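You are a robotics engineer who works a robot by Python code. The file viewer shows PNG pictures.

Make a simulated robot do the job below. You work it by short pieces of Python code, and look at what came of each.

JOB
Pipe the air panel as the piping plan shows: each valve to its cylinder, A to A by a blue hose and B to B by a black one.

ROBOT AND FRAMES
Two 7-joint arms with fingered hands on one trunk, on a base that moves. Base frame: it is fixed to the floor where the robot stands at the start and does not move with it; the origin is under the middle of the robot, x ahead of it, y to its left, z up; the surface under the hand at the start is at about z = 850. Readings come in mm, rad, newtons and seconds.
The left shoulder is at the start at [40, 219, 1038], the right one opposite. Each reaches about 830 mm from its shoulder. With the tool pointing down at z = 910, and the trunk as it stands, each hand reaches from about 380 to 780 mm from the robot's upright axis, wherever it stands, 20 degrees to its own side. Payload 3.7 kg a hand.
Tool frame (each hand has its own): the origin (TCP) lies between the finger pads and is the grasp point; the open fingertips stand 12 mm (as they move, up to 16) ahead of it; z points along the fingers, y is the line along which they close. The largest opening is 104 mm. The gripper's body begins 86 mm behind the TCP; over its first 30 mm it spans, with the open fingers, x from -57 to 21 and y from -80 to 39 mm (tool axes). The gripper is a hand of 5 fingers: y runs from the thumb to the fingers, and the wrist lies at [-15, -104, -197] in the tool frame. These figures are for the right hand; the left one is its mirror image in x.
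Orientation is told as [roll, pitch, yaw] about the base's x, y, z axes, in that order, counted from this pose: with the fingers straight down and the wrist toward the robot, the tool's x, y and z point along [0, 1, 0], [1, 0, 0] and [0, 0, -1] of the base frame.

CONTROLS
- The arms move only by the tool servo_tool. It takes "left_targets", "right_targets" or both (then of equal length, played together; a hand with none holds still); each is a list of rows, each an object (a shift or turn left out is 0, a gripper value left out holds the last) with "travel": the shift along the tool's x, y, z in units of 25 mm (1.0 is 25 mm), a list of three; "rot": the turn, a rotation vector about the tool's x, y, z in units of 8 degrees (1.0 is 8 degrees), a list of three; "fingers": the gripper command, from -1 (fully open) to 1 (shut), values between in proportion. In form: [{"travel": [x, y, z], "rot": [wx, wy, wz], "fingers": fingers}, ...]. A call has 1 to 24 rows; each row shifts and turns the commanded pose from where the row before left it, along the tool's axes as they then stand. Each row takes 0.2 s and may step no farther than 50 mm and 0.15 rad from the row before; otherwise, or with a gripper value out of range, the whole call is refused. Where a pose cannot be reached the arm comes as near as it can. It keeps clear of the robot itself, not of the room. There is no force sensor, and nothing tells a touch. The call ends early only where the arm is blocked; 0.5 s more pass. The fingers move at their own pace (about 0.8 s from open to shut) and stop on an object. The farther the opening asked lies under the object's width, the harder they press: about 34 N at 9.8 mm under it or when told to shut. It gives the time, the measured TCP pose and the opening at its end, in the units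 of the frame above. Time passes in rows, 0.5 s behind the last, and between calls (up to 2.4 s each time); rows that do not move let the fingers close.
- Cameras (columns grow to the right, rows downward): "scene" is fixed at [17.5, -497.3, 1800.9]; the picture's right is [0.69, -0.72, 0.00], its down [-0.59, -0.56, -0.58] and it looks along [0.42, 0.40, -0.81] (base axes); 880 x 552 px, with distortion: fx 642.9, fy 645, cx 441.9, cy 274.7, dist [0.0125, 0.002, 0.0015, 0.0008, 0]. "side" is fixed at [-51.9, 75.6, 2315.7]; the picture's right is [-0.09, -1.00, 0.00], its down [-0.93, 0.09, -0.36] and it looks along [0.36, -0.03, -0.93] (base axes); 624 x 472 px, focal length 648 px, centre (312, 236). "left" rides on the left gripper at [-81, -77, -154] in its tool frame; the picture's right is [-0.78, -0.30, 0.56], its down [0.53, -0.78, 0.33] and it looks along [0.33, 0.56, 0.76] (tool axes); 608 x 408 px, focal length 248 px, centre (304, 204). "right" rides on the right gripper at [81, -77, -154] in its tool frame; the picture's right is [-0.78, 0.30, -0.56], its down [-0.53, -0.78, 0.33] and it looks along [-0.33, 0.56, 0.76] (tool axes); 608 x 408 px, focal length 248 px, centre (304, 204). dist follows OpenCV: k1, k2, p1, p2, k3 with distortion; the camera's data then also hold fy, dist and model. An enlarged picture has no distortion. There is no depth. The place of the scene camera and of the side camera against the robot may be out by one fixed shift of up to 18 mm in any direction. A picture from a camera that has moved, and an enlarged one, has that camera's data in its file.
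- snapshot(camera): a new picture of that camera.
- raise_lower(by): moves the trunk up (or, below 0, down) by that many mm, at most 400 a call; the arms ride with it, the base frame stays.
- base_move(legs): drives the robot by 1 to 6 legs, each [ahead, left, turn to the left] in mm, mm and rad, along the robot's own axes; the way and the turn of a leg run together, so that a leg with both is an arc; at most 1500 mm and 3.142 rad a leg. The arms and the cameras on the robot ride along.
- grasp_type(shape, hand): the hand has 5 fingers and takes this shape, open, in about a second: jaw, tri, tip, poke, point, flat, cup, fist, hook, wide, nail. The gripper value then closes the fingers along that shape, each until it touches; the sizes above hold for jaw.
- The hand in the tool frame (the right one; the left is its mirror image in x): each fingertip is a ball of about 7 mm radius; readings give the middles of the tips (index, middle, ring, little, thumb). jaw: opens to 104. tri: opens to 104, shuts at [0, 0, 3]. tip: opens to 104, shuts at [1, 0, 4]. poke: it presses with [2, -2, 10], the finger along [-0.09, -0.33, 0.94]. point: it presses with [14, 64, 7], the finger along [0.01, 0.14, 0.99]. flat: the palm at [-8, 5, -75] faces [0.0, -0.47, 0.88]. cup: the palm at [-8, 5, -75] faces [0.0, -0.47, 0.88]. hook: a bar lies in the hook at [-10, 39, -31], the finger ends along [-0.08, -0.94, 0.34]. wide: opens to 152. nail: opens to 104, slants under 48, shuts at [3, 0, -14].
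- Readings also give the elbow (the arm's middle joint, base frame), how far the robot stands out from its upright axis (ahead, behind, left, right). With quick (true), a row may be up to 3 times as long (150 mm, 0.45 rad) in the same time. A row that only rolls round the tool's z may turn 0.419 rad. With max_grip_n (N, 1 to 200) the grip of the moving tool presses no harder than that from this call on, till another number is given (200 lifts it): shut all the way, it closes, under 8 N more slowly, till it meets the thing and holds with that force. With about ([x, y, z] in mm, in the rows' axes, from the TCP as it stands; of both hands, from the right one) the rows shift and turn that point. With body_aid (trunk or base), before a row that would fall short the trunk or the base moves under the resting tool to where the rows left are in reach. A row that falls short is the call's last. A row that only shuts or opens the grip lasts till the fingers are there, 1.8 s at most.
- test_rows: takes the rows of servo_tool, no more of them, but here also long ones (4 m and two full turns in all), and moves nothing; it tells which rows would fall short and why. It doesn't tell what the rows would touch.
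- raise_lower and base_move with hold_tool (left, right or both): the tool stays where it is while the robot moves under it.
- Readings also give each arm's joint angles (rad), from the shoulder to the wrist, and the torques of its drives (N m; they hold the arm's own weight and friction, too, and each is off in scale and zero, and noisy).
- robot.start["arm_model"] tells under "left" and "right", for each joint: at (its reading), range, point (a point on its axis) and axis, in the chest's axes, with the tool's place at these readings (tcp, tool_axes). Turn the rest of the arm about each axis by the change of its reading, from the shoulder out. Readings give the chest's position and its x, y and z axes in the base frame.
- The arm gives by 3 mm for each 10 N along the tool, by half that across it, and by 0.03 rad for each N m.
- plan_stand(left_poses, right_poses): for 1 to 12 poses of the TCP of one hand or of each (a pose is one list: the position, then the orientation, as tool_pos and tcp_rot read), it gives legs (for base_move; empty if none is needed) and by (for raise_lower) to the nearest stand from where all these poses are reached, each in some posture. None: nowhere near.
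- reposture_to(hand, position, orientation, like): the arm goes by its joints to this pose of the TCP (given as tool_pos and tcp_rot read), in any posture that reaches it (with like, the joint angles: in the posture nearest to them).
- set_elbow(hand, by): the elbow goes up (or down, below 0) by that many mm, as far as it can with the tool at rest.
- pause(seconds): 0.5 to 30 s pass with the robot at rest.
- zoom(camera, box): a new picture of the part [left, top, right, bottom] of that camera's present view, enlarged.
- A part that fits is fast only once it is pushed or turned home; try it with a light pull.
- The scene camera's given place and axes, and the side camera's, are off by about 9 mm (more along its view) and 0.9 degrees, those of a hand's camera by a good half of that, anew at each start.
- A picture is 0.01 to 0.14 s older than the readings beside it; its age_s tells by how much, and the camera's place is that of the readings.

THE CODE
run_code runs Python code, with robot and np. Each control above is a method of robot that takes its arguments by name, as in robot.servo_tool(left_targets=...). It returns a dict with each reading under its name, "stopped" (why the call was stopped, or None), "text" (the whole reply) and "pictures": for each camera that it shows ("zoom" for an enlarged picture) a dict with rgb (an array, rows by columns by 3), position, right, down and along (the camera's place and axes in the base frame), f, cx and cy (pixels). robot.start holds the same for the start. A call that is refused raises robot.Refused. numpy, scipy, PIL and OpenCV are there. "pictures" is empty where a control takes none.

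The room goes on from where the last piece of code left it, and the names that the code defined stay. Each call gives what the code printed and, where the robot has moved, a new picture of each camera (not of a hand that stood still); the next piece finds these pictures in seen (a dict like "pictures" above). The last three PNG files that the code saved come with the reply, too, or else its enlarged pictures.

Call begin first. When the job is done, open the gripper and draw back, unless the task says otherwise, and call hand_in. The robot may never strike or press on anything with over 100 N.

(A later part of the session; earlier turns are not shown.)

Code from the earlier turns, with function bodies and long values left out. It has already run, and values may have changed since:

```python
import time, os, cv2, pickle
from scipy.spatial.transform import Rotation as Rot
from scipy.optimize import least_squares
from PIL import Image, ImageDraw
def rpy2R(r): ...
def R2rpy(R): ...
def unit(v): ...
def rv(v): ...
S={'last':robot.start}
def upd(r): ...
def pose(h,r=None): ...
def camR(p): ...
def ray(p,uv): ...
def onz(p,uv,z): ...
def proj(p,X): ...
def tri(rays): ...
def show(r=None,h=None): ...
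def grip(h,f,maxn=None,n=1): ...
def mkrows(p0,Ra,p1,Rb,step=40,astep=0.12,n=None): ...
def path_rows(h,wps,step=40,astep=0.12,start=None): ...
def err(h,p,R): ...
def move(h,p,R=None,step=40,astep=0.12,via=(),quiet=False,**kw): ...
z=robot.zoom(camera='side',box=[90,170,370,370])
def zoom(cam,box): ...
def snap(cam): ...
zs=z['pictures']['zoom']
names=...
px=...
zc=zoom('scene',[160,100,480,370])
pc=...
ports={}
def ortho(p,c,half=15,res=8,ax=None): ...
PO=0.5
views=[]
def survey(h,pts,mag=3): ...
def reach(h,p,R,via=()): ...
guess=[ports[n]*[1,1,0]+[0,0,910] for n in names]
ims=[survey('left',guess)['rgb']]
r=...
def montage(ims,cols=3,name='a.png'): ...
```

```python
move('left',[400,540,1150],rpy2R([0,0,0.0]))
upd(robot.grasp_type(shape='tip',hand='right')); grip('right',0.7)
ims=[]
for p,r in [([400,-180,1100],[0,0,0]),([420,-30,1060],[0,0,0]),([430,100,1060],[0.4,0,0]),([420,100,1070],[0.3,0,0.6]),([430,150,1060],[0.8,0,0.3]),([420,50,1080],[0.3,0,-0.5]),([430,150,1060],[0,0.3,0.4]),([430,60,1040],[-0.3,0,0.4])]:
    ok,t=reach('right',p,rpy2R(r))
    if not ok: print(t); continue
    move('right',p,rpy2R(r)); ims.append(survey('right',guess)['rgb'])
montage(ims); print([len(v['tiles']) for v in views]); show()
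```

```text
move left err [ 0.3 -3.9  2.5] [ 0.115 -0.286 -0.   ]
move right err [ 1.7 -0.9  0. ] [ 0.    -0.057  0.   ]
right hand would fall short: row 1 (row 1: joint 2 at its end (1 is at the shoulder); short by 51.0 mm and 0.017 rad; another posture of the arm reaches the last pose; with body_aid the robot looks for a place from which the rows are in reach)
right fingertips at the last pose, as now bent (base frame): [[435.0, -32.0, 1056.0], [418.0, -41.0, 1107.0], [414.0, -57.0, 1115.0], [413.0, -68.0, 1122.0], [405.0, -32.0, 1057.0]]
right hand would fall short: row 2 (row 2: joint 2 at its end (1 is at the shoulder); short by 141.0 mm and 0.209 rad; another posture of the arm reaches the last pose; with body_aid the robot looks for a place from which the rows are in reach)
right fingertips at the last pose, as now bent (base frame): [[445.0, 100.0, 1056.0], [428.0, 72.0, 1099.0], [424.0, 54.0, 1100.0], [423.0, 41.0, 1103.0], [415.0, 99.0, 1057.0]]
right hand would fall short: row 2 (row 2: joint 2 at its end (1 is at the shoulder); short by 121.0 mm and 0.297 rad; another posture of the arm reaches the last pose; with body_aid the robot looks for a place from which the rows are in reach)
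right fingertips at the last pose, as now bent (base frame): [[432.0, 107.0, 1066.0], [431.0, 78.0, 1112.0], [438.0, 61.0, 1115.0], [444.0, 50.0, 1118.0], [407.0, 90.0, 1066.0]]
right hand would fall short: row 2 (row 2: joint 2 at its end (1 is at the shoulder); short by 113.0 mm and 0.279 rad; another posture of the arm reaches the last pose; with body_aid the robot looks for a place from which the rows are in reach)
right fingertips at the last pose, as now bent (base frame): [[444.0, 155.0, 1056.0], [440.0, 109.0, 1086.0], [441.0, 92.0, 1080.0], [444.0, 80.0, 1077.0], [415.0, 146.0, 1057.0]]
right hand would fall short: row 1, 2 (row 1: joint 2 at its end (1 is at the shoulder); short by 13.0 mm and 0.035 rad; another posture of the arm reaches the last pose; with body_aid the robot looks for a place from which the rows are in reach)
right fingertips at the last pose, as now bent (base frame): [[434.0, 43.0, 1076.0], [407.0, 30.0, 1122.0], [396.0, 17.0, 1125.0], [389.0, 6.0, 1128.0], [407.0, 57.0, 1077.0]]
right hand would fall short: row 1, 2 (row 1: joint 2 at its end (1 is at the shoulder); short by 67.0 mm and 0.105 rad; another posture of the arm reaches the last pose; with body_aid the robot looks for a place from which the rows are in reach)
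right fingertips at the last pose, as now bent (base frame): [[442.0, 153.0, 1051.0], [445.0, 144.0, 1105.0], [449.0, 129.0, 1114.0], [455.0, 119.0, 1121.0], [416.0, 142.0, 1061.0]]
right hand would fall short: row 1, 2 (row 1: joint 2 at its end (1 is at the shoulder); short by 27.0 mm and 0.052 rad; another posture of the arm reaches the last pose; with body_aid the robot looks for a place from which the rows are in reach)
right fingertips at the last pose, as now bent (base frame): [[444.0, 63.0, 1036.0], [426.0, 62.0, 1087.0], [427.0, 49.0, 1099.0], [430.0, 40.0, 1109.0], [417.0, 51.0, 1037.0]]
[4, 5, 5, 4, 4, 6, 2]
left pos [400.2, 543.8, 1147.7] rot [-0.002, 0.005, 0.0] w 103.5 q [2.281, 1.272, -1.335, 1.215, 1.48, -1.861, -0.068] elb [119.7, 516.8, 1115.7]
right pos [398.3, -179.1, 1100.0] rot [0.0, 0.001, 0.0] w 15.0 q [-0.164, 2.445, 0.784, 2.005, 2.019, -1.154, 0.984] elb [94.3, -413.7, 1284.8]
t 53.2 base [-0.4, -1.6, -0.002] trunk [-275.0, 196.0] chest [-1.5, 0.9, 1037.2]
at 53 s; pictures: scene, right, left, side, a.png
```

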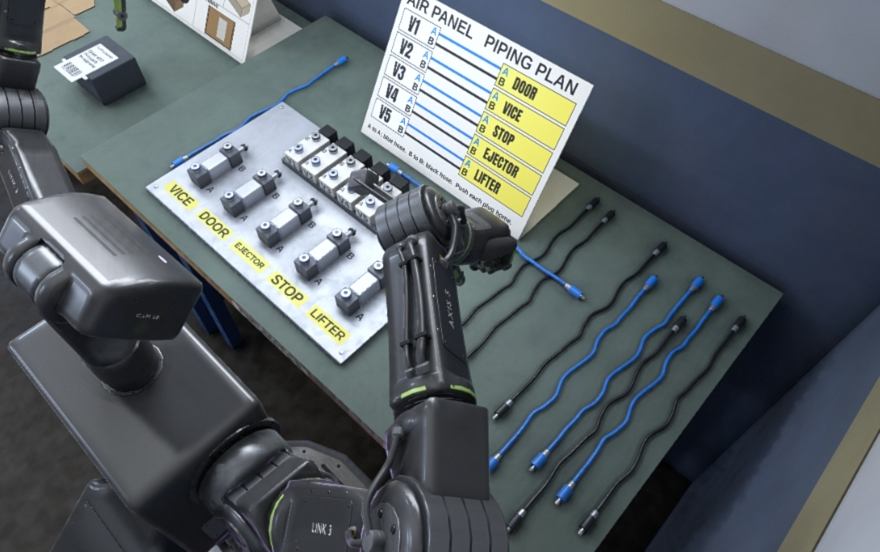

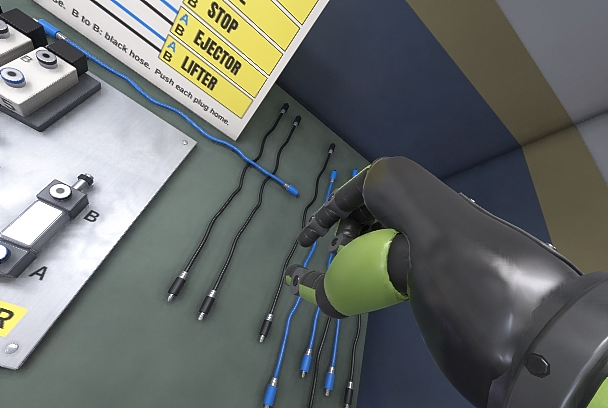

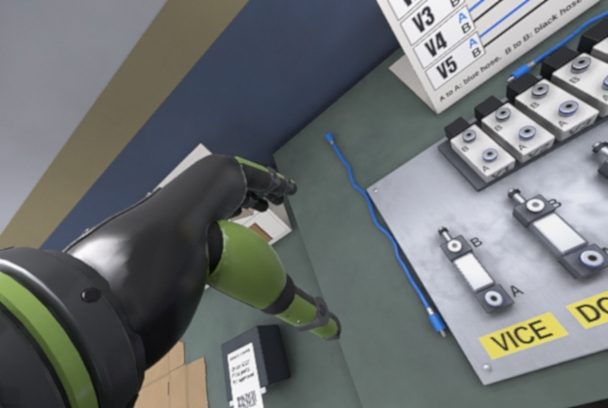

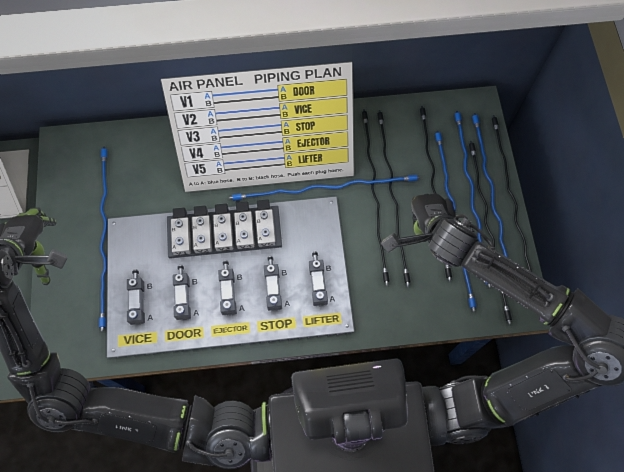

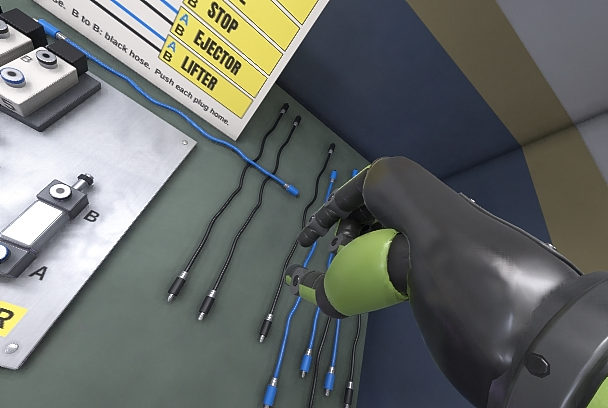

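```python
AM=robot.start['arm_model']
def fk(h,q,chest=None,full=False):
    m=AM[h]; R=np.eye(3); t=np.zeros(3); pts=[];axs=[]
    for i in range(7):
        a=unit(m['axis'][i]); p=np.array(m['point'][i])
        pts.append(R@p+t); axs.append(R@a)
        Ri=rv(a*(q[i]-m['at'][i])); t=R@(p-Ri@p)+t; R=R@Ri
    P_=R@np.array(m['tcp'])+t; Rt=R@np.array(m['tool_axes']).T
    cp,cR=chest if chest is not None else chest_now()
    if full: return cR@P_+cp,cR@Rt,np.array(pts)@cR.T+cp,np.array(axs)@cR.T
    return cR@P_+cp,cR@Rt
def chest_now(r=None):
    r=r or S['last']; return np.array(r['chest position']),np.array(r['chest axes']).T
def qnow(h): return np.array(S['last'][h+'_joint angles'])
for v in views:
    p,R=fk(v['h'],v['r'][v['h']+'_joint angles'],chest_now(v['r'])); print(p-v['p'],np.degrees(Rot.from_matrix(R@v['R'].T).as_rotvec()), v['R'].T@(v['full']['position']-v['p']))
def best_tile(v,X):
    best=None
    for t in v['tiles']:
        u=proj(t,X); m=min(u[0],608-u[0],u[1],408-u[1])
        if best is None or m>best[0]: best=(m,t)
    return best
ims=[]
for v in views[:6]:
    for n,g in zip(names,guess):
        m,t=best_tile(v,g)
        ims.append(ortho(t,g,half=22,res=2) if m>10 else np.zeros((88,88,3),np.uint8))
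montage(ims,20)
```

```text
[-1.267  1.568  0.681] [-0.061 -0.052  0.042] [ -81.478  -77.672 -153.522]
[-0.693  1.704  0.33 ] [-0.042 -0.072  0.001] [ -81.416  -76.835 -153.686]
[-1.113  4.453 -0.05 ] [-0.069 -0.012  0.112] [ -81.105  -77.974 -154.99 ]
[-0.142  1.505 -0.766] [-0.101  0.039 -0.064] [ -81.279  -76.821 -153.233]
[-2.071  0.078  1.882] [ 0.049 -0.076 -0.01 ] [ -82.707  -77.84  -154.429]
[-0.641  1.123  0.153] [-0.051 -0.153 -0.105] [ -81.229  -77.12  -153.333]
[-2.457  1.104 -0.604] [-0.084 -0.083 -0.011] [  81.5    -78.054 -153.522]
at 53 s; pictures: a.png
```

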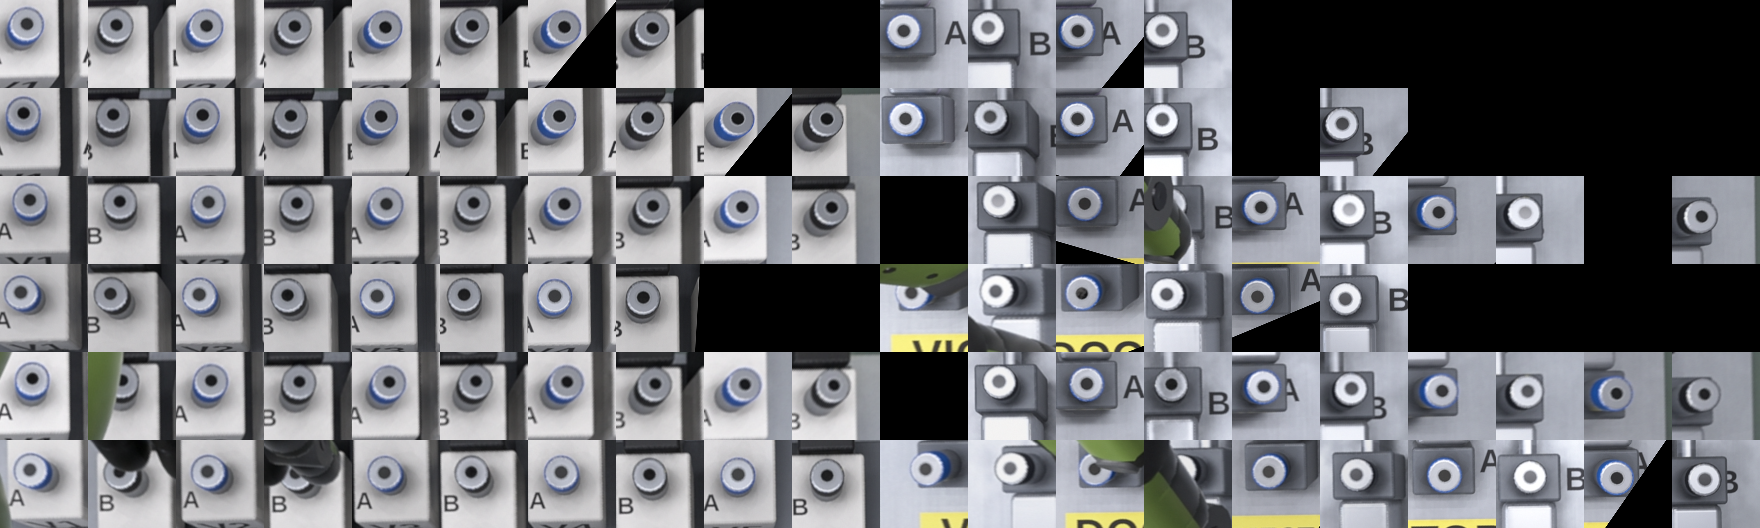

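```python
def find_port(p,X,half=20,res=5,search=13):
    im=ortho(p,X,half,res).astype(np.float32); g=im.mean(2)
    n=int(7*res); yy,xx=np.mgrid[-n:n+1,-n:n+1]/res; rr=np.hypot(xx,yy)
    T=np.clip((rr-2.5)/0.8,0,1).astype(np.float32); M=(rr<6.0).astype(np.float32)
    sc=cv2.matchTemplate(g,T,cv2.TM_CCOEFF_NORMED,mask=M); sc[~np.isfinite(sc)]=0
    c=(np.arange(sc.shape[0])+n+0.5)/res-half
    sc[np.hypot(*np.meshgrid(c,c))>search]=-1
    sc[sc>1.001]=0
    i,j=np.unravel_index(np.argmax(sc),sc.shape)
    def sub(a,b,d): 
        den=a-2*b+d; return 0.5*(a-d)/den if den<0 and min(a,d)>0 else 0
    di=sub(sc[i-1,j],sc[i,j],sc[i+1,j]);dj=sub(sc[i,j-1],sc[i,j],sc[i,j+1])
    Y=np.array(X)+np.array([-(c[i]+di/res),-(c[j]+dj/res),0])
    return Y,float(sc[i,j])
def collect(views,guess,search=15):
    obs=[]
    for vi,v in enumerate(views):
        for k,g in enumerate(guess):
            m,t=best_tile(v,g)
            if m<15: continue
            Y,s=find_port(t,g,half=search+9,search=search)
            if s>0.9:
                c=(Y-t['position'])@camR(t); obs.append((vi,k,c[0]/c[2],c[1]/c[2],s))
    return obs
obs=collect(views,guess); print(len(obs))
def orthoR(M):
    u,s,vt=np.linalg.svd(M); return u@vt
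def bundle(views,obs,X0,sp=0.7,sr=0.001,sm=0.0004):
    nv=len(views); hs=['left','right']
    O=np.array(obs); vi=O[:,0].astype(int);ki=O[:,1].astype(int)
    Cp=np.array([v['full']['position'] for v in views]);CR=np.array([orthoR(camR(v['full'])) for v in views])
    hi=np.array([hs.index(v['h']) for v in views])
    def unpack(x): return x[:60].reshape(20,3),x[60:72].reshape(2,6),x[72:].reshape(nv,6)
    def f(x):
        X,m,d=unpack(x)
        Rm=Rot.from_rotvec(m[:,3:]/1000).as_matrix(); Rd=Rot.from_rotvec(d[:,3:]/1000).as_matrix()
        R=Rd@CR@Rm[hi]; P=Cp+np.einsum('vij,vj->vi',CR,m[hi,:3])+d[:,:3]
        c=np.einsum('nij,ni->nj',R[vi],X[ki]-P[vi])
        e=(c[:,:2]/c[:,2:]-O[:,2:4])/sm
        return np.r_[e.ravel(),(d[:,:3]/sp).ravel(),(d[:,3:]/1000/sr).ravel(),(m[:,:3]/5).ravel(),(m[:,3:]/10).ravel(),((X-X0)/100).ravel()]
    s=least_squares(f,np.r_[np.array(X0).ravel(),np.zeros(12+6*nv)],loss='soft_l1',f_scale=2)
    X,m,d=unpack(s.x); e=s.fun[:2*len(obs)]*sm
    cov=np.linalg.inv(s.jac.T@s.jac)
    print('rms mrad',np.sqrt((e**2).mean())*1000,'max',abs(e).max()*1000); print('mount',m,'sd',np.sqrt(np.diag(cov))[60:72], 'port sd',np.sqrt(np.diag(cov))[:3]);print('view',d)
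    return X,m,d
X,m,d=bundle(views,obs,guess)
for n,x in zip(names,X): print(n,x)
```

```text
91
rms mrad 0.10333636198099425 max 0.5154275412193599
mount [[ 2.513  0.588 -6.938 -1.901 -8.114  2.687]
 [ 1.775 -1.137  1.131  0.55   3.544  2.676]] sd [1.13  1.314 1.387 1.87  2.004 2.172 4.314 3.848 4.244 8.746 8.035 8.747] port sd [1.027 0.919 1.887]
view [[-0.065  0.22  -0.186  0.397  0.203  0.049]
 [ 0.032 -0.221  0.142 -0.669 -0.29  -0.044]
 [-0.521  0.208 -0.144 -0.446 -0.103  2.466]
 [ 0.454 -0.162  0.398 -0.087 -0.231 -0.362]
 [-0.223 -0.31  -0.506  0.426  0.418 -0.659]
 [ 0.272  0.28   0.276  0.676  0.184 -0.901]
 [ 0.04  -0.022  0.01  -0.011 -0.032 -0.029]]
V1A [491.038 335.352 913.077]
V1B [534.898 335.963 912.929]
V2A [491.733 285.545 913.078]
V2B [535.56  286.149 912.974]
V3A [492.411 235.75  913.03 ]
V3B [536.212 236.364 913.059]
V4A [493.076 185.981 913.185]
V4B [536.877 186.595 913.087]
V5A [493.775 136.176 913.05 ]
V5B [537.574 136.813 913.081]
VICEA [328.149 442.69  905.229]
VICEB [402.917 443.707 905.145]
DOORA [329.562 338.094 905.237]
DOORB [404.343 339.149 905.102]
EJECTORA [331.057 233.546 905.28 ]
EJECTORB [405.793 234.566 905.287]
STOPA [332.495 128.947 905.088]
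STOPB [407.264 130.012 905.178]
LIFTERA [333.978  24.341 905.059]
LIFTERB [408.646  25.371 905.02 ]
at 53 s; pictures: none, as the robot has not moved
```

```python
ports=dict(zip(names,X))
upd(robot.raise_lower(by=150)); show()
LIM={h:np.array(AM[h]['range']) for h in AM}
def ik(h,p,R,q0,chest=None,it=60,center=0.0):
    q=np.array(q0,float); lo,hi=LIM[h].T; mid=(lo+hi)/2; half=(hi-lo)/2
    for k in range(it):
        P_,Q,pts,axs=fk(h,q,chest,True)
        e=np.r_[(np.array(p)-P_)/300,Rot.from_matrix(R@Q.T).as_rotvec()]
        J=np.r_[np.cross(axs,P_-pts).T/300,axs.T]
        Jp=J.T@np.linalg.inv(J@J.T+1e-3*np.eye(6))
        dq=Jp@e
        if center and k<it-8:
            u=(q-mid)/half; dq+=(np.eye(7)-np.linalg.pinv(J)@J)@(-center*u**3)
        elif np.linalg.norm(e)<1e-4: break
        dq*=min(1,0.4/max(1e-9,abs(dq).max())); q=np.clip(q+dq,lo,hi)
    P_,Q,pts,axs=fk(h,q,chest,True)
    e=np.linalg.norm(np.array(p)-P_)+300*Rot.from_matrix(R@Q.T).magnitude()
    return q,e,float(np.min(np.minimum(q-lo,hi-q))),pts[3]
def ik_all(h,p,R,chest=None,n=12):
    rng=np.random.default_rng(0); out=[]
    for i in range(n):
        q0=rng.uniform(LIM[h][:,0]*0.7,LIM[h][:,1]*0.7)
        q,e,m,el=ik(h,p,R,q0,chest,center=0.5)
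        if e<2 and not any(np.abs(q-o[0]).max()<0.4 for o in out): out.append((q,m,el))
    return sorted(out,key=lambda o:-o[1])
def Rpick(h,n,th):
    # n: nose direction; th>0: hose leaves on the index side
    n=unit(n); dn=unit(np.array([0,0,-1.])+n*n[2]); c,s=np.cos(np.radians(abs(th))),np.sin(np.radians(abs(th)))
    z=n*c+dn*s; i=(-n*s+dn*c)*np.sign(th); x=i if h=='right' else -i
    return np.array([x,np.cross(z,x),z]).T
def ntool(h,th):
    c,s=np.cos(np.radians(th)),np.sin(np.radians(th)); return np.array([-s if h=='right' else s,0,c])
def Rins(h,yaw,th):
    return rpy2R([np.radians(th)*(1 if h=='right' else -1),0,np.radians(yaw)])
print(Rins('right',0,45)@ntool('right',45), Rpick('right',[1,0,0],45)@ntool('right',45), Rins('left',0,45)@ntool('left',45))
for nm,p,R in [('survey',[430,60,1060],rpy2R([0,0,0])),('far pick',[800,-150,862],Rpick('right',[1,0,0],45)),('near pick',[380,-150,862],Rpick('right',[-1,0,0],45)),('right pick',[520,-150,862],Rpick('right',[0,-1,0],45)),('V3',[492,236,930],Rins('right',0,45)),('V3 -45',[492,236,930],Rins('right',-45,45)),('stop',[332,129,930],Rins('right',-45,45)),('stop -90',[332,129,930],Rins('right',-90,45))]:
    print(nm)
    for o in ik_all('right',p,R): print('   ',o)
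```

```text
left pos [401.2, 543.2, 1297.5] rot [-0.003, 0.005, 0.0] w 103.5 q [2.316, 1.276, -1.386, 1.215, 1.497, -1.85, -0.066] elb [117.9, 517.2, 1265.7]
right pos [399.4, -179.4, 1248.1] rot [0.0, 0.002, 0.0] w 15.0 q [-0.175, 2.438, 0.801, 2.002, 2.012, -1.168, 0.988] elb [96.9, -412.4, 1432.0]
t 55.6 base [-0.4, -1.6, -0.002] trunk [-425.0, 46.0] chest [2.1, 1.2, 1186.3]
[ 0.  0. -1.] [1. 0. 0.] [ 0. -0. -1.]
survey
    (array([ 2.043,  0.137, -1.79 ,  1.882, -1.813,  1.394, -1.355]), 0.5385708970974179, array([ 325.781, -239.791, 1327.693]))
    (array([ 1.843,  0.162, -1.599,  1.882,  1.193, -1.598,  1.721]), 0.4092812551896603, array([ 346.269, -247.376, 1272.112]))
far pick
near pick
    (array([ 1.512,  0.157, -2.115,  1.191, -1.236,  1.992, -0.853]), 0.015219501490089549, array([ 356.312, -248.821, 1158.683]))
right pick
    (array([ 0.439, -0.086, -0.565,  1.586, -0.769, -1.66 ,  0.086]), 0.31562344191430053, array([ 190.549, -179.09 ,  909.273]))
    (array([ 0.956,  0.292, -1.335,  1.586,  0.044, -1.913,  0.743]), 0.0937573843994155, array([ 296.777, -289.498, 1012.982]))
    (array([ 0.485, -0.021, -0.647,  1.585,  2.459,  1.717, -2.99 ]), 0.011478270635638665, array([ 203.082, -198.328,  914.419]))
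V3
    (array([ 0.825, -0.075, -1.098,  1.484,  0.277, -1.025,  1.555]), 0.3260729834124662, array([ 278.866, -175.105,  980.223]))
    (array([ 1.243,  0.02 , -1.601,  1.484, -2.703,  0.859, -1.048]), 0.15941835251262537, array([ 341.892, -202.777, 1084.643]))
    (array([ 1.975, -0.388, -2.528,  1.484,  0.239, -0.477, -2.759]), 0.01345408044731411, array([ 313.939,  -85.217, 1285.705]))
V3 -45
stop
    (array([-0.153, -0.33 , -1.112,  2.032, -1.079, -1.523,  1.715]), 0.07184856319363053, array([  5.059, -97.345, 894.951]))
stop -90
at 56 s; pictures: scene, right, left, side
```

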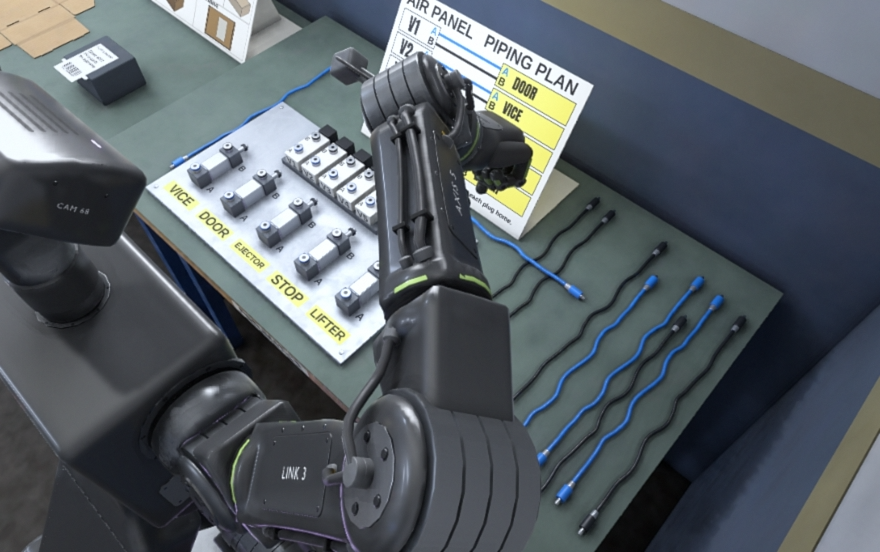

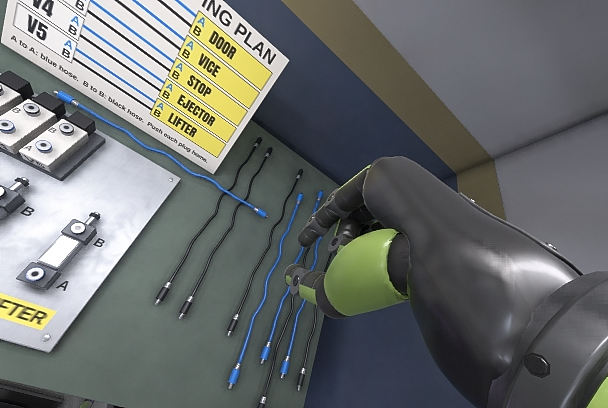

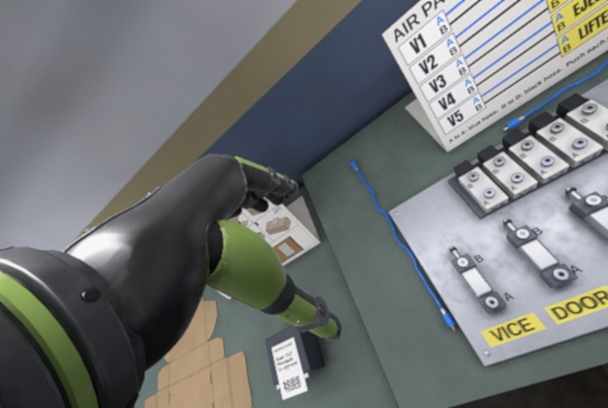

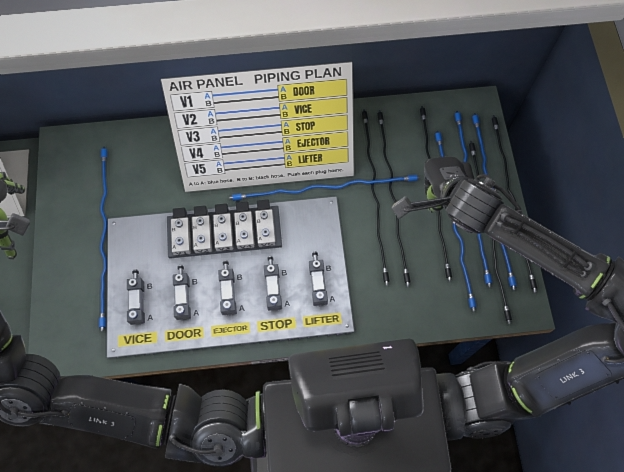

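```python
upd(robot.grasp_type(shape='tip',hand='left')); grip('left',0.7)
move('left',[430,400,1250],rpy2R([0,0,0]))
def base_to(x,y,hd=0.0,**kw):
    bx,by,bh=S['last']['robot x, y, heading']; c,s=np.cos(bh),np.sin(bh)
    dx,dy=x-bx,y-by
    if abs(hd-bh)<0.02:
        legs=[[c*dx+s*dy,-s*dx+c*dy,hd-bh]]
    else: legs=[[c*dx+s*dy,-s*dx+c*dy,0],[0,0,hd-bh]]
    r=upd(robot.base_move(legs=[[float(a) for a in l] for l in legs],**kw)); print('base',r['robot x, y, heading']); return r
base_to(-80,230)
p,R=np.array([440,0,1070]),rpy2R([0.2,0,0])
for o in ik_all('right',p,R): print(o)
print(reach('right',p,R)); show(); print(S['last']['text'])
```

```text
move left err [ 1.3  0.8 -4.4] [ 0.114  0.115 -0.286]
base [-81.1, 230.9, 0.007]
(array([ 1.605,  1.093, -1.382,  1.897, -1.846,  1.202, -2.221]), 0.6164409434561942, array([ 125.607, -249.895, 1200.51 ]))
(array([ 1.393,  1.06 , -1.111,  1.897,  1.234, -1.31 ,  0.884]), 0.6163584454296094, array([ 132.246, -245.161, 1169.699]))
(array([-0.688,  2.241,  0.633,  1.897,  1.593, -0.682,  1.001]), 0.3241485181288586, array([ 105.783, -217.99 , 1340.416]))
(True, 'every row is in reach\nright fingertips at the last pose, as now bent (base frame): [[453.0, -1.0, 1066.0], [436.0, -20.0, 1114.0], [432.0, -38.0, 1119.0], [431.0, -50.0, 1124.0], [423.0, -1.0, 1067.0]]')
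left pos [344.4, 641.3, 1252.6] rot [-0.003, 0.0, 0.008] w 14.5 q [2.187, 1.274, -1.405, 1.703, 1.58, -1.709, 0.431] elb [41.2, 754.6, 1257.1]
right pos [318.8, 62.0, 1248.7] rot [-0.003, 0.001, 0.008] w 15.0 q [-0.176, 2.44, 0.799, 2.005, 2.009, -1.164, 0.991] elb [20.0, -172.3, 1434.0]
t 63.1 base [-81.1, 230.9, 0.007] trunk [-426.0, 46.0] chest [-79.9, 238.9, 1188.8]
time: 63.1
left_tool_pos: [344.4, 641.3, 1252.6]
left_tcp_rot: [-0.003, 0.0, 0.008]
left_grip_width: 14.5
left_shape: tip
left_fingertips: [[-1.1, 13.5, 3.8], [8.9, -3.5, -47.1], [25.2, -7.4, -55.2], [37.1, -7.8, -61.9], [0.6, -15.8, 2.8]]
left_joint angles: [2.187, 1.274, -1.405, 1.703, 1.58, -1.709, 0.431]
left_joint torques: [9.35, -5.32, 3.44, 0.31, -0.24, 1.01, 0.16]
left_elbow: [41.2, 754.6, 1257.1]
right_tool_pos: [318.8, 62.0, 1248.7]
right_tcp_rot: [-0.003, 0.001, 0.008]
right_grip_width: 15.0
right_shape: tip
right_fingertips: [[0.0, 14.2, 3.9], [-9.3, -2.9, -47.1], [-24.2, -6.8, -54.8], [-36.9, -8.0, -61.8], [-0.5, -16.1, 3.1]]
right_joint angles: [-0.176, 2.44, 0.799, 2.005, 2.009, -1.164, 0.991]
right_joint torques: [6.25, 4.19, 4.13, -5.22, -0.68, 0.28, 0.04]
right_elbow: [20.0, -172.3, 1434.0]
trunk travel left (down, up): [-426.0, 46.0]
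robot x, y, heading: [-81.1, 230.9, 0.007]
stands out: [470.0, 326.0, 584.0, 486.0]
chest position: [-79.9, 238.9, 1188.8]
chest axes: [[1.0, 0.0063, -0.0007], [-0.0063, 1.0, -0.0021], [0.0007, 0.0021, 1.0]]
at 63 s; pictures: scene, right, left, side
```

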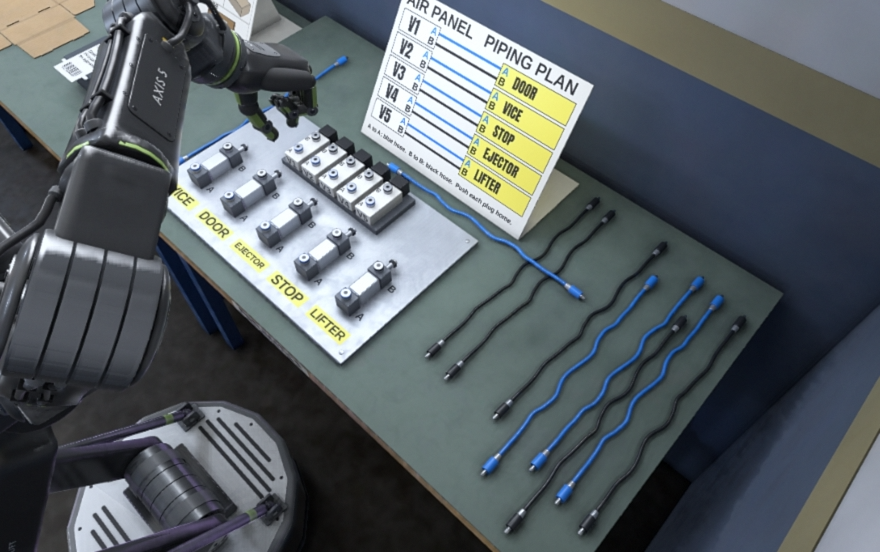

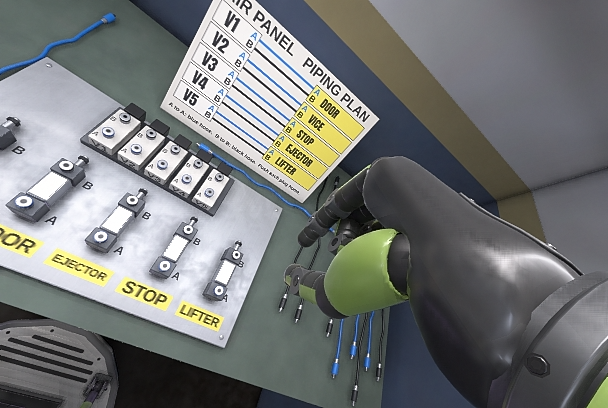

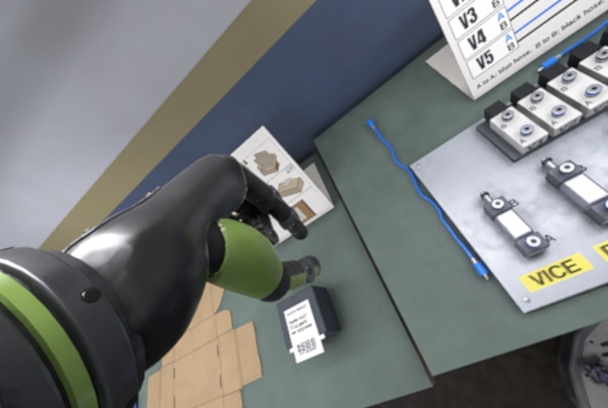

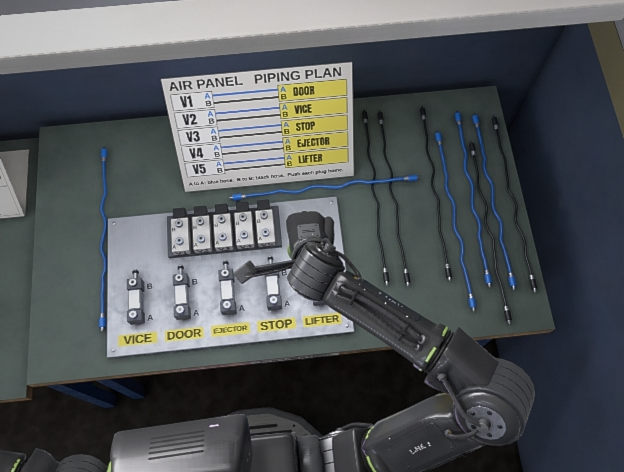

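```python
def repost(h,p,R,like=None):
    kw=dict(hand=h,position=[float(a) for a in p],orientation=[float(a) for a in R2rpy(R)])
    if like is not None: kw['like']=[float(a) for a in like]
    r=upd(robot.reposture_to(**kw)); print('repost err',*err(h,p,R),r[h+'_joint angles']); return r
guess=np.array([ports[n] for n in names])
n0=len(views)
survey('right',guess); survey('left',guess)
repost('right',[430,0,1120],rpy2R([0.2,0,0]),[1.393,1.06,-1.111,1.897,1.234,-1.31,0.884])
ims=[survey('right',guess)['rgb']]
for p,r in [([430,100,1050],[0,0,0]),([420,200,1060],[0.3,0,0.6]),([450,200,1040],[0.8,0,0.2]),([430,150,1060],[0.5,0,-0.5]),([400,250,1040],[0.8,0,-0.6]),([430,150,1060],[0,0.3,0.4]),([450,100,1030],[-0.4,0,0.7]),([420,50,1050],[0.5,0,0.0])]:
    ok,t=reach('right',p,rpy2R(r))
    if not ok: print(t); continue
    move('right',p,rpy2R(r)); ims.append(survey('right',guess)['rgb'])
montage(ims); show()
```

```text
repost err [-0.7 -0.5  0. ] [-0.172  0.229  0.057] [1.503, 1.037, -1.068, 1.892, 1.309, -1.433, 0.887]
move right err [-0.6  0.5 -0.9] [ 0.114 -0.401  0.057]
move right err [-0.3 -0.9  1.3] [-0.003  0.207 -0.114]
move right err [2.2 0.4 2. ] [ 0.113 -0.269 -0.   ]
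move right err [ 2.1  0.4 -1.9] [-0.137  0.467 -0.001]
move right err [-4.6 -1.1 -0.4] [ 0.281 -0.401  0.171]
move right err [1.7 0.  1.7] [-0.262 -0.362 -0.454]
move right err [ 1.9 -0.6 -0.4] [0.108 0.763 0.232]
move right err [-0.4  1.7 -0.7] [-0.115 -0.057  0.287]
left pos [343.5, 638.7, 1254.2] rot [-0.001, 0.0, 0.008] w 14.5 q [2.194, 1.271, -1.407, 1.7, 1.581, -1.712, 0.431] elb [43.5, 753.4, 1257.6]
right pos [420.4, 48.3, 1050.7] rot [0.502, 0.001, -0.005] w 15.2 q [1.208, 1.11, -1.018, 1.998, 1.293, -1.075, 1.044] elb [110.0, -258.3, 1138.9]
t 82.6 base [-81.1, 230.9, 0.007] trunk [-425.0, 46.0] chest [-79.3, 236.7, 1185.8]
at 83 s; pictures: scene, right, side, a.png
```

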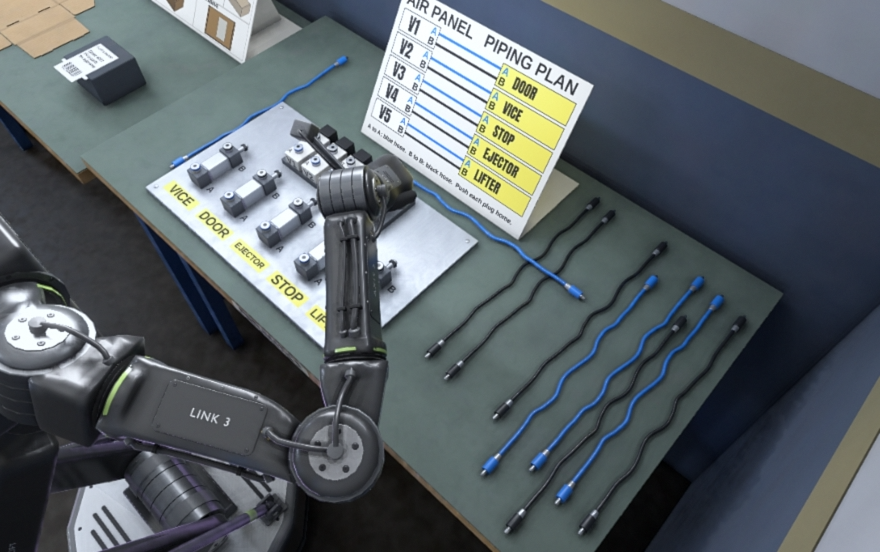

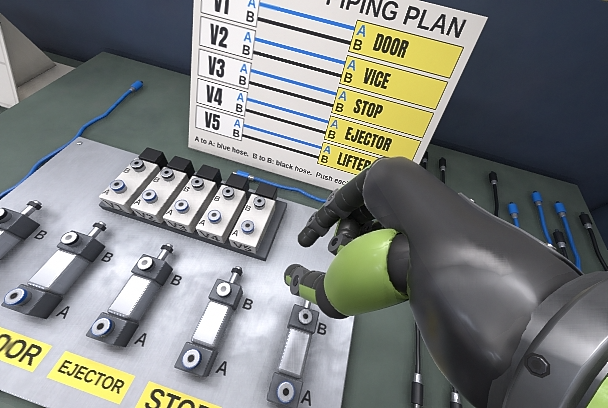

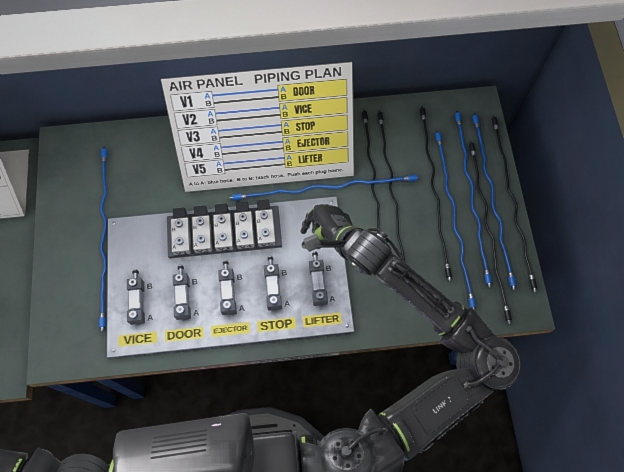

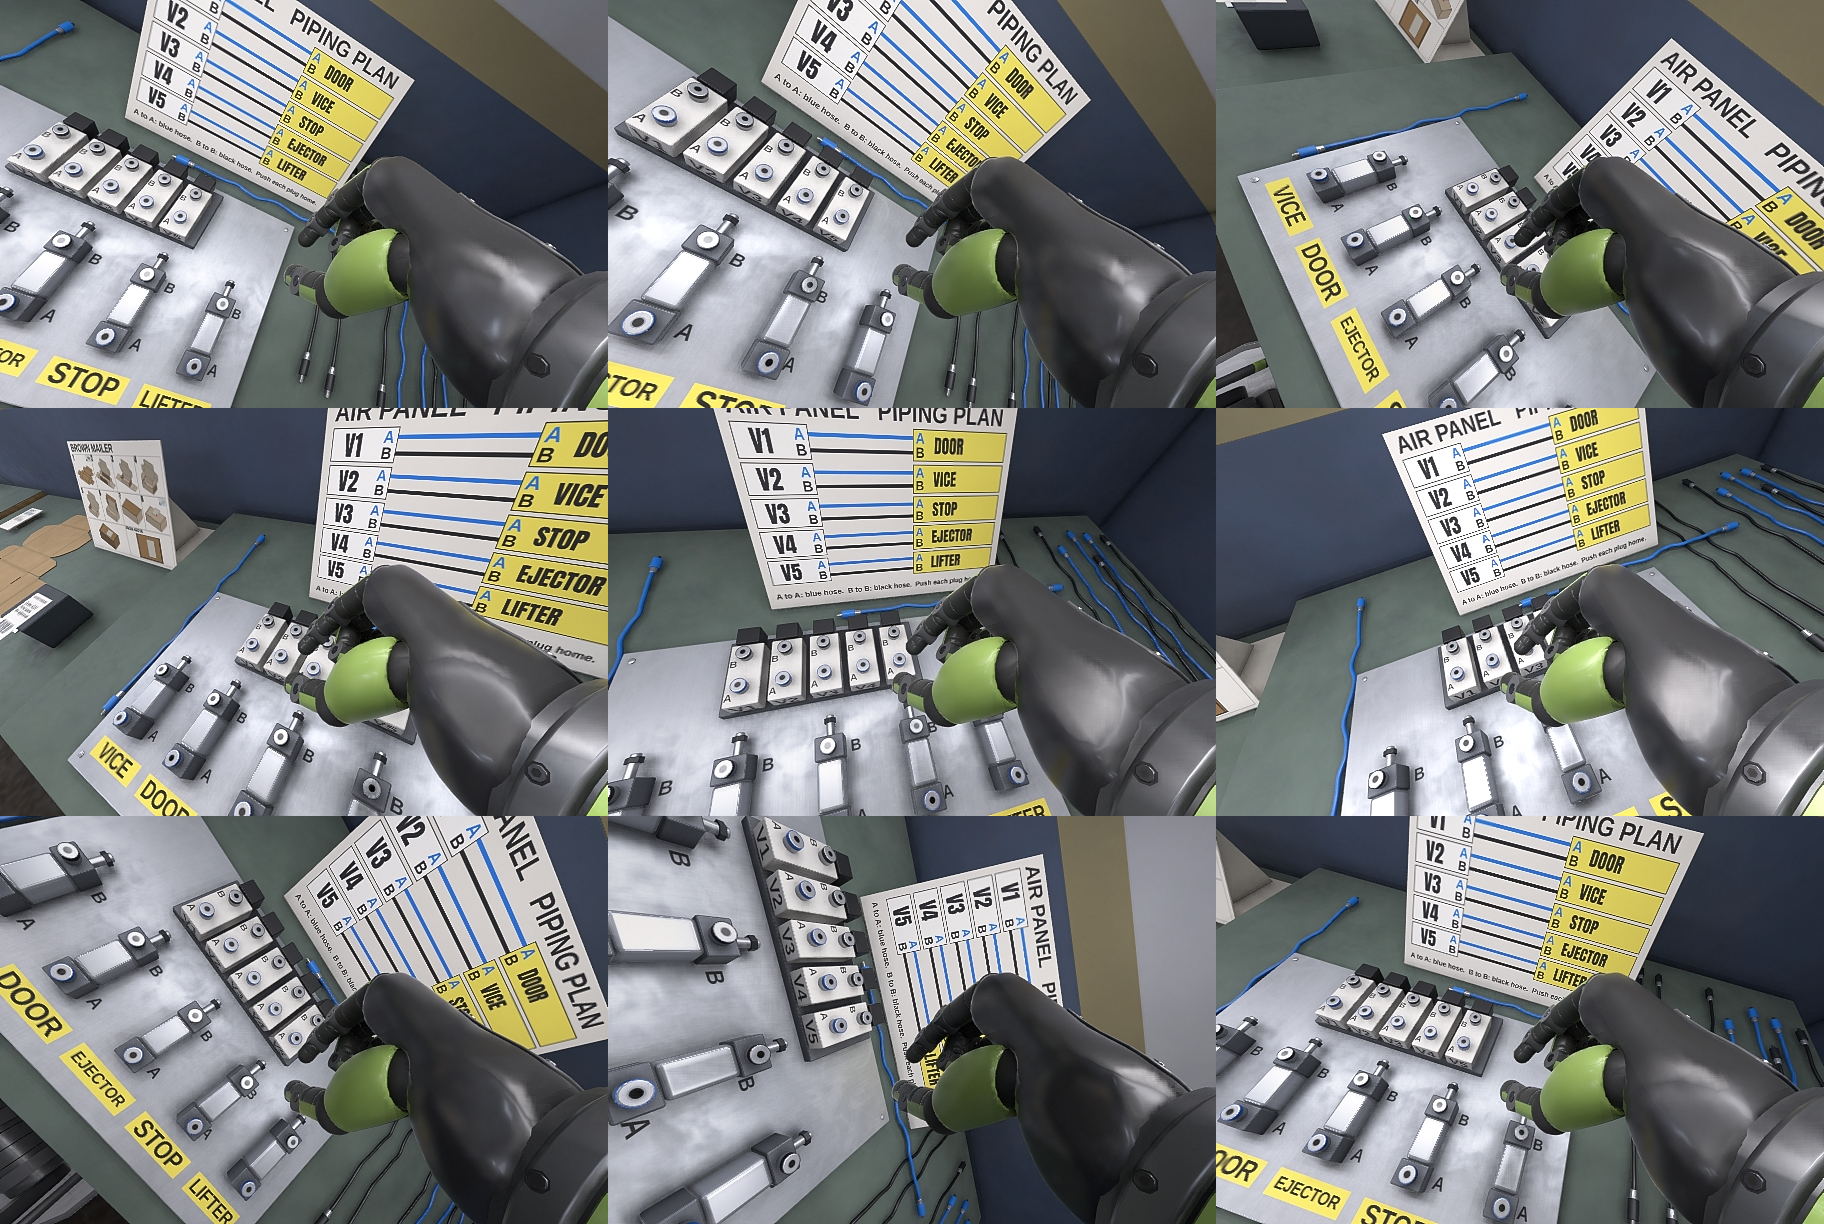

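```python
obs=collect(views,guess,search=12); print(len(obs),np.bincount([o[0] for o in obs]))
for i,v in enumerate(views): v['stand']=0 if i<n0 else 1
def panel_pts(a):
    # a: x,y,yaw(mrad), zv, zc, dxv, dyv, scale
    L=[]
    for i in range(5):
        for k in range(2): L.append([a[5]+44*k,a[6]+100-50*i,a[3]])
    for i in range(5):
        for k in range(2): L.append([75*k,210-105*i,a[4]])
    L=np.array(L); L[:,:2]*=1+a[7]/1000
    return L@rv([0,0,a[2]/1000]).T+[a[0],a[1],0]
def bundle2(views,obs,sp=0.4,sr=0.0005,sm=0.0002,sscale=5):
    nv=len(views); hs=['left','right']
    O=np.array(obs); vi=O[:,0].astype(int);ki=O[:,1].astype(int)
    Cp=np.array([v['full']['position'] for v in views]);CR=np.array([orthoR(camR(v['full'])) for v in views])
    hi=np.array([hs.index(v['h']) for v in views]); si=np.array([v['stand'] for v in views])
    def unpack(x): return x[:8],x[8:20].reshape(2,6),x[20:24],x[24:].reshape(nv,6)
    def f(x):
        a,m,st,d=unpack(x); X=panel_pts(a)
        Rm=Rot.from_rotvec(m[:,3:]/1000).as_matrix(); Rd=Rot.from_rotvec(d[:,3:]/1000).as_matrix()
        R=Rd@CR@Rm[hi]; P=Cp+np.einsum('vij,vj->vi',CR,m[hi,:3])+d[:,:3]
        Rs=rv([0,0,st[3]/1000]); c0=np.array([400,230,0])
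        R=np.where(si[:,None,None]==1,Rs@R,R); P=np.where(si[:,None]==1,(P-c0)@Rs.T+c0+st[:3],P)
        c=np.einsum('nij,ni->nj',R[vi],X[ki]-P[vi])
        e=(c[:,:2]/c[:,2:]-O[:,2:4])/sm
        return np.r_[e.ravel(),(d[:,:3]/sp).ravel(),(d[:,3:]/1000/sr).ravel(),(m[:,:3]/5).ravel(),(m[:,3:]/10).ravel(),st/10,a[7]/sscale]
    s=least_squares(f,np.r_[331,233.5,14,913,905,161.5,0,0,np.zeros(16+6*nv)],loss='soft_l1',f_scale=2)
    a,m,st,d=unpack(s.x); e=s.fun[:2*len(obs)]*sm
    sd=np.sqrt(np.diag(np.linalg.inv(s.jac.T@s.jac)))
    print('rms mrad',np.sqrt((e**2).mean())*1000,'max',abs(e).max()*1000,'cost',s.cost); print('panel',a,sd[:8]);print('mount',m,'sd',sd[8:20]);print('stand',st,sd[20:24]);print('view',d)
    return a,m,st,d
a_,mnt,st_,d_=bundle2(views,obs)
```

```text
201 [12 15 17 13 18 15  2 11  9 11 11  4  7 12  6 12 13 13]
rms mrad 0.12532717132484825 max 0.8578135953334343 cost 135.78762882379115
panel [331.156 233.012  15.831 912.213 904.211 161.995  -0.005  -0.864] [0.419 0.387 0.71  0.604 0.608 0.02  0.016 0.966]
mount [[ 2.916  0.666 -7.124 -1.868 -9.208  0.717]
 [-1.402 -1.83   3.565  4.056  6.777  2.189]] sd [0.466 0.448 0.537 0.468 0.417 0.608 0.328 0.316 0.514 0.395 0.436 0.552]
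stand [ 0.244 -0.144 -0.444 -0.713] [0.426 0.377 0.478 0.541]
view [[-0.6    0.632 -0.039  0.59   0.253  0.191]
 [-0.241  0.013  0.092 -0.578 -0.239  0.026]
 [-0.401  0.402 -0.106 -0.458 -0.125  2.238]
 [ 0.433 -0.277  0.515 -0.25  -0.297 -0.209]
 [-0.177 -0.215 -0.451  0.582  0.272 -0.847]
 [ 0.575 -0.087  0.373  0.401  0.122 -0.803]
 [ 0.452 -0.339 -0.356 -0.296 -0.055 -0.171]
 [-0.078 -0.784  0.763 -0.973 -0.223  0.738]
 [ 0.752 -0.26  -0.676 -0.012 -0.248  0.163]
 [-0.312  0.025 -0.585  0.539  0.252 -2.406]
 [-0.13   0.511  0.188 -0.204  0.135  0.818]
 [ 0.378 -0.467 -0.766 -0.419 -0.008 -0.204]
 [-0.061  0.616 -0.883  0.108 -0.162 -0.408]
 [ 0.508 -0.099  0.683  0.56  -0.681 -0.246]
 [-0.185 -0.48   0.519 -0.289 -0.166  0.293]
 [-1.004  0.388  0.728 -0.273  0.908 -0.881]
 [-0.344 -0.024  0.219  1.026  0.011 -0.113]
 [ 0.403  0.549 -0.33  -0.41  -0.148  2.387]]
at 83 s; pictures: none, as the robot has not moved
```

```python
ports=dict(zip(names,panel_pts(a_))); guess=panel_pts(a_)
MNT={'left':mnt[0],'right':mnt[1]}
def fixcam(p,cam):
    if p.get('fixed'): return p
    q=dict(p); R=orthoR(camR(p)); m=MNT.get(cam,np.zeros(6))
    q['position']=np.array(p['position'])+R@m[:3]; R=R@rv(m[3:]/1000)
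    q['right'],q['down'],q['along']=R.T; q['fixed']=True; q['cam']=cam
    return q
def zoomr(cam,box): return robot.zoom(camera=cam,box=[float(b) for b in box])['pictures']['zoom']
def zoom(cam,box): return fixcam(zoomr(cam,box),cam)
def snap(cam): return fixcam(robot.snapshot(camera=cam)['pictures'][cam],cam)
for v in views:
    v['ffull']=fixcam(v['full'],v['h']); v['ftiles']=[fixcam(t,v['h']) for t in v['tiles']]
def calib_fixed(cam,p,px):
    R=orthoR(camR(p))
    def f(m):
        MNT[cam]=m; q=fixcam(p,cam)
        return np.r_[((proj(q,guess)-px)/0.3).ravel(),m[:3]/12,m[3:]/15]
    s=least_squares(f,np.zeros(6),loss='soft_l1'); MNT[cam]=s.x
    q=fixcam(p,cam); px2=[];sc=[]
    for g in guess:
        Y,c=find_port(q,g,half=14,search=5); px2.append(proj(q,Y));sc.append(c)
    px=np.array(px2)
    s=least_squares(f,s.x,loss='soft_l1'); MNT[cam]=s.x
    print(cam,s.x,np.abs(s.fun[:40]).mean()*0.3,min(sc))
calib_fixed('side',zs,np.array(px)+0.5); calib_fixed('scene',zc,np.array(pc)+0.5)
PS={c:fixcam(robot.start['pictures'][c],c) for c in robot.start['pictures']}
print('nose',tri([ray(PS['scene'],(426,358)),ray(PS['side'],(387,286)),ray(PS['right'],(35,189))]))
print('sign br',tri([ray(PS['scene'],(520,240)),ray(PS['side'],(353,175)),ray(PS['right'],(150,57)),ray(PS['left'],(412,166))]))
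print('sign tr',tri([ray(PS['scene'],(594,84)),ray(PS['side'],(352,62)),ray(PS['left'],(307,4))]))
print('sign tl',tri([ray(PS['side'],(161,78)),ray(PS['left'],(139,182))]))
print('table far right',tri([ray(PS['scene'],(783,293)),ray(PS['side'],(496,85)),ray(PS['right'],(339,125))]))
print('table near right',tri([ray(PS['side'],(555,330)),ray(PS['right'],(246,405))]))
print('panel far right',tri([ray(PS['scene'],(479,240)),ray(PS['right'],(98,48)),ray(PS['left'],(403,203))]))
for n in names: print(n,ports[n])
```

```text
side [-0.287 10.083 -1.272 -1.109 -1.148 -2.122] 0.027404809547519098 0.8658567667007446
scene [ -6.835   0.989  16.414 -10.263   8.862   1.437] 0.016344598380560172 0.9180905818939209
nose (array([ 357.269, -136.855,  853.28 ]), [0.94, 0.87, 0.12])
sign br (array([652.415, -90.596, 848.598]), [1.52, 0.69, 1.09, 1.36])
sign tr (array([ 796.954,  -88.665, 1117.741]), [0.54, 0.34, 0.68])
sign tl (array([ 793.165,  331.817, 1115.702]), [1.02, 1.02])
table far right (array([ 880.37 , -497.608,  850.483]), [1.78, 1.41, 2.12])
table near right (array([ 219.485, -508.126,  849.214]), [1.2, 1.2])
panel far right (array([593.023, -42.179, 857.979]), [2.63, 1.96, 0.75])
V1A [491.41  335.47  912.213]
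V1B [535.366 336.166 912.213]
V2A [492.201 285.52  912.213]
V2B [536.157 286.215 912.213]
V3A [492.992 235.569 912.213]
V3B [536.948 236.265 912.213]
V4A [493.782 185.618 912.213]
V4B [537.739 186.314 912.213]
V5A [494.573 135.668 912.213]
V5B [538.53  136.364 912.213]
VICEA [327.835 442.804 904.211]
VICEB [402.761 443.991 904.211]
DOORA [329.495 337.908 904.211]
DOORB [404.421 339.094 904.211]
EJECTORA [331.156 233.012 904.211]
EJECTORB [406.082 234.198 904.211]
STOPA [332.817 128.116 904.211]
STOPB [407.743 129.302 904.211]
LIFTERA [334.478  23.22  904.211]
LIFTERB [409.403  24.406 904.211]
at 83 s; pictures: none, as the robot has not moved
```

```python
def zoomat(cam,X,half=40,p=None):
    # enlarged picture round point X, about +-half mm high
    p=p or snap(cam); H,W=p['rgb'].shape[:2]
    u=proj(p,np.array(X,float)); dep=(np.array(X)-p['position'])@p['along']
    hh=np.clip(2*half*p['f']/dep,H/6,H); w=hh*W/H
    l=np.clip(u[0]-w/2,0,W-w);t=np.clip(u[1]-hh/2,0,H-hh)
    return zoom(cam,[l,t,l+w,t+hh])
def grid(im,half,res,step=10,col=(255,255,0)):
    im=np.ascontiguousarray(im); n=im.shape[0]
    for k in np.arange(-(half//step)*step,half+0.1,step):
        x=int(round((k+half)*res))
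        for kk in np.arange(-(half//step)*step,half+0.1,step):
            y=int(round((kk+half)*res)); cv2.drawMarker(im,(x,y),(255,0,0) if k==0 and kk==0 else col,cv2.MARKER_CROSS,7 if k==0 and kk==0 else 4,1)
    return im
move('right',[450,-220,960],rpy2R([0,0,0]),via=[([440,-200,1050],rpy2R([0,0,0]))])
c=np.array([380,-138,858.])
a=zoomat('right',c,45); b=zoomat('scene',c,45); s=zoomat('side',c,45)
montage([grid(ortho(p,c,40,7),40,7) for p in (a,b,s)])
```

```text
move right err [-4.4  0.8 -1.8] [ 0.057 -0.229 -0.057]
at 86 s; pictures: scene, right, side, a.png
```

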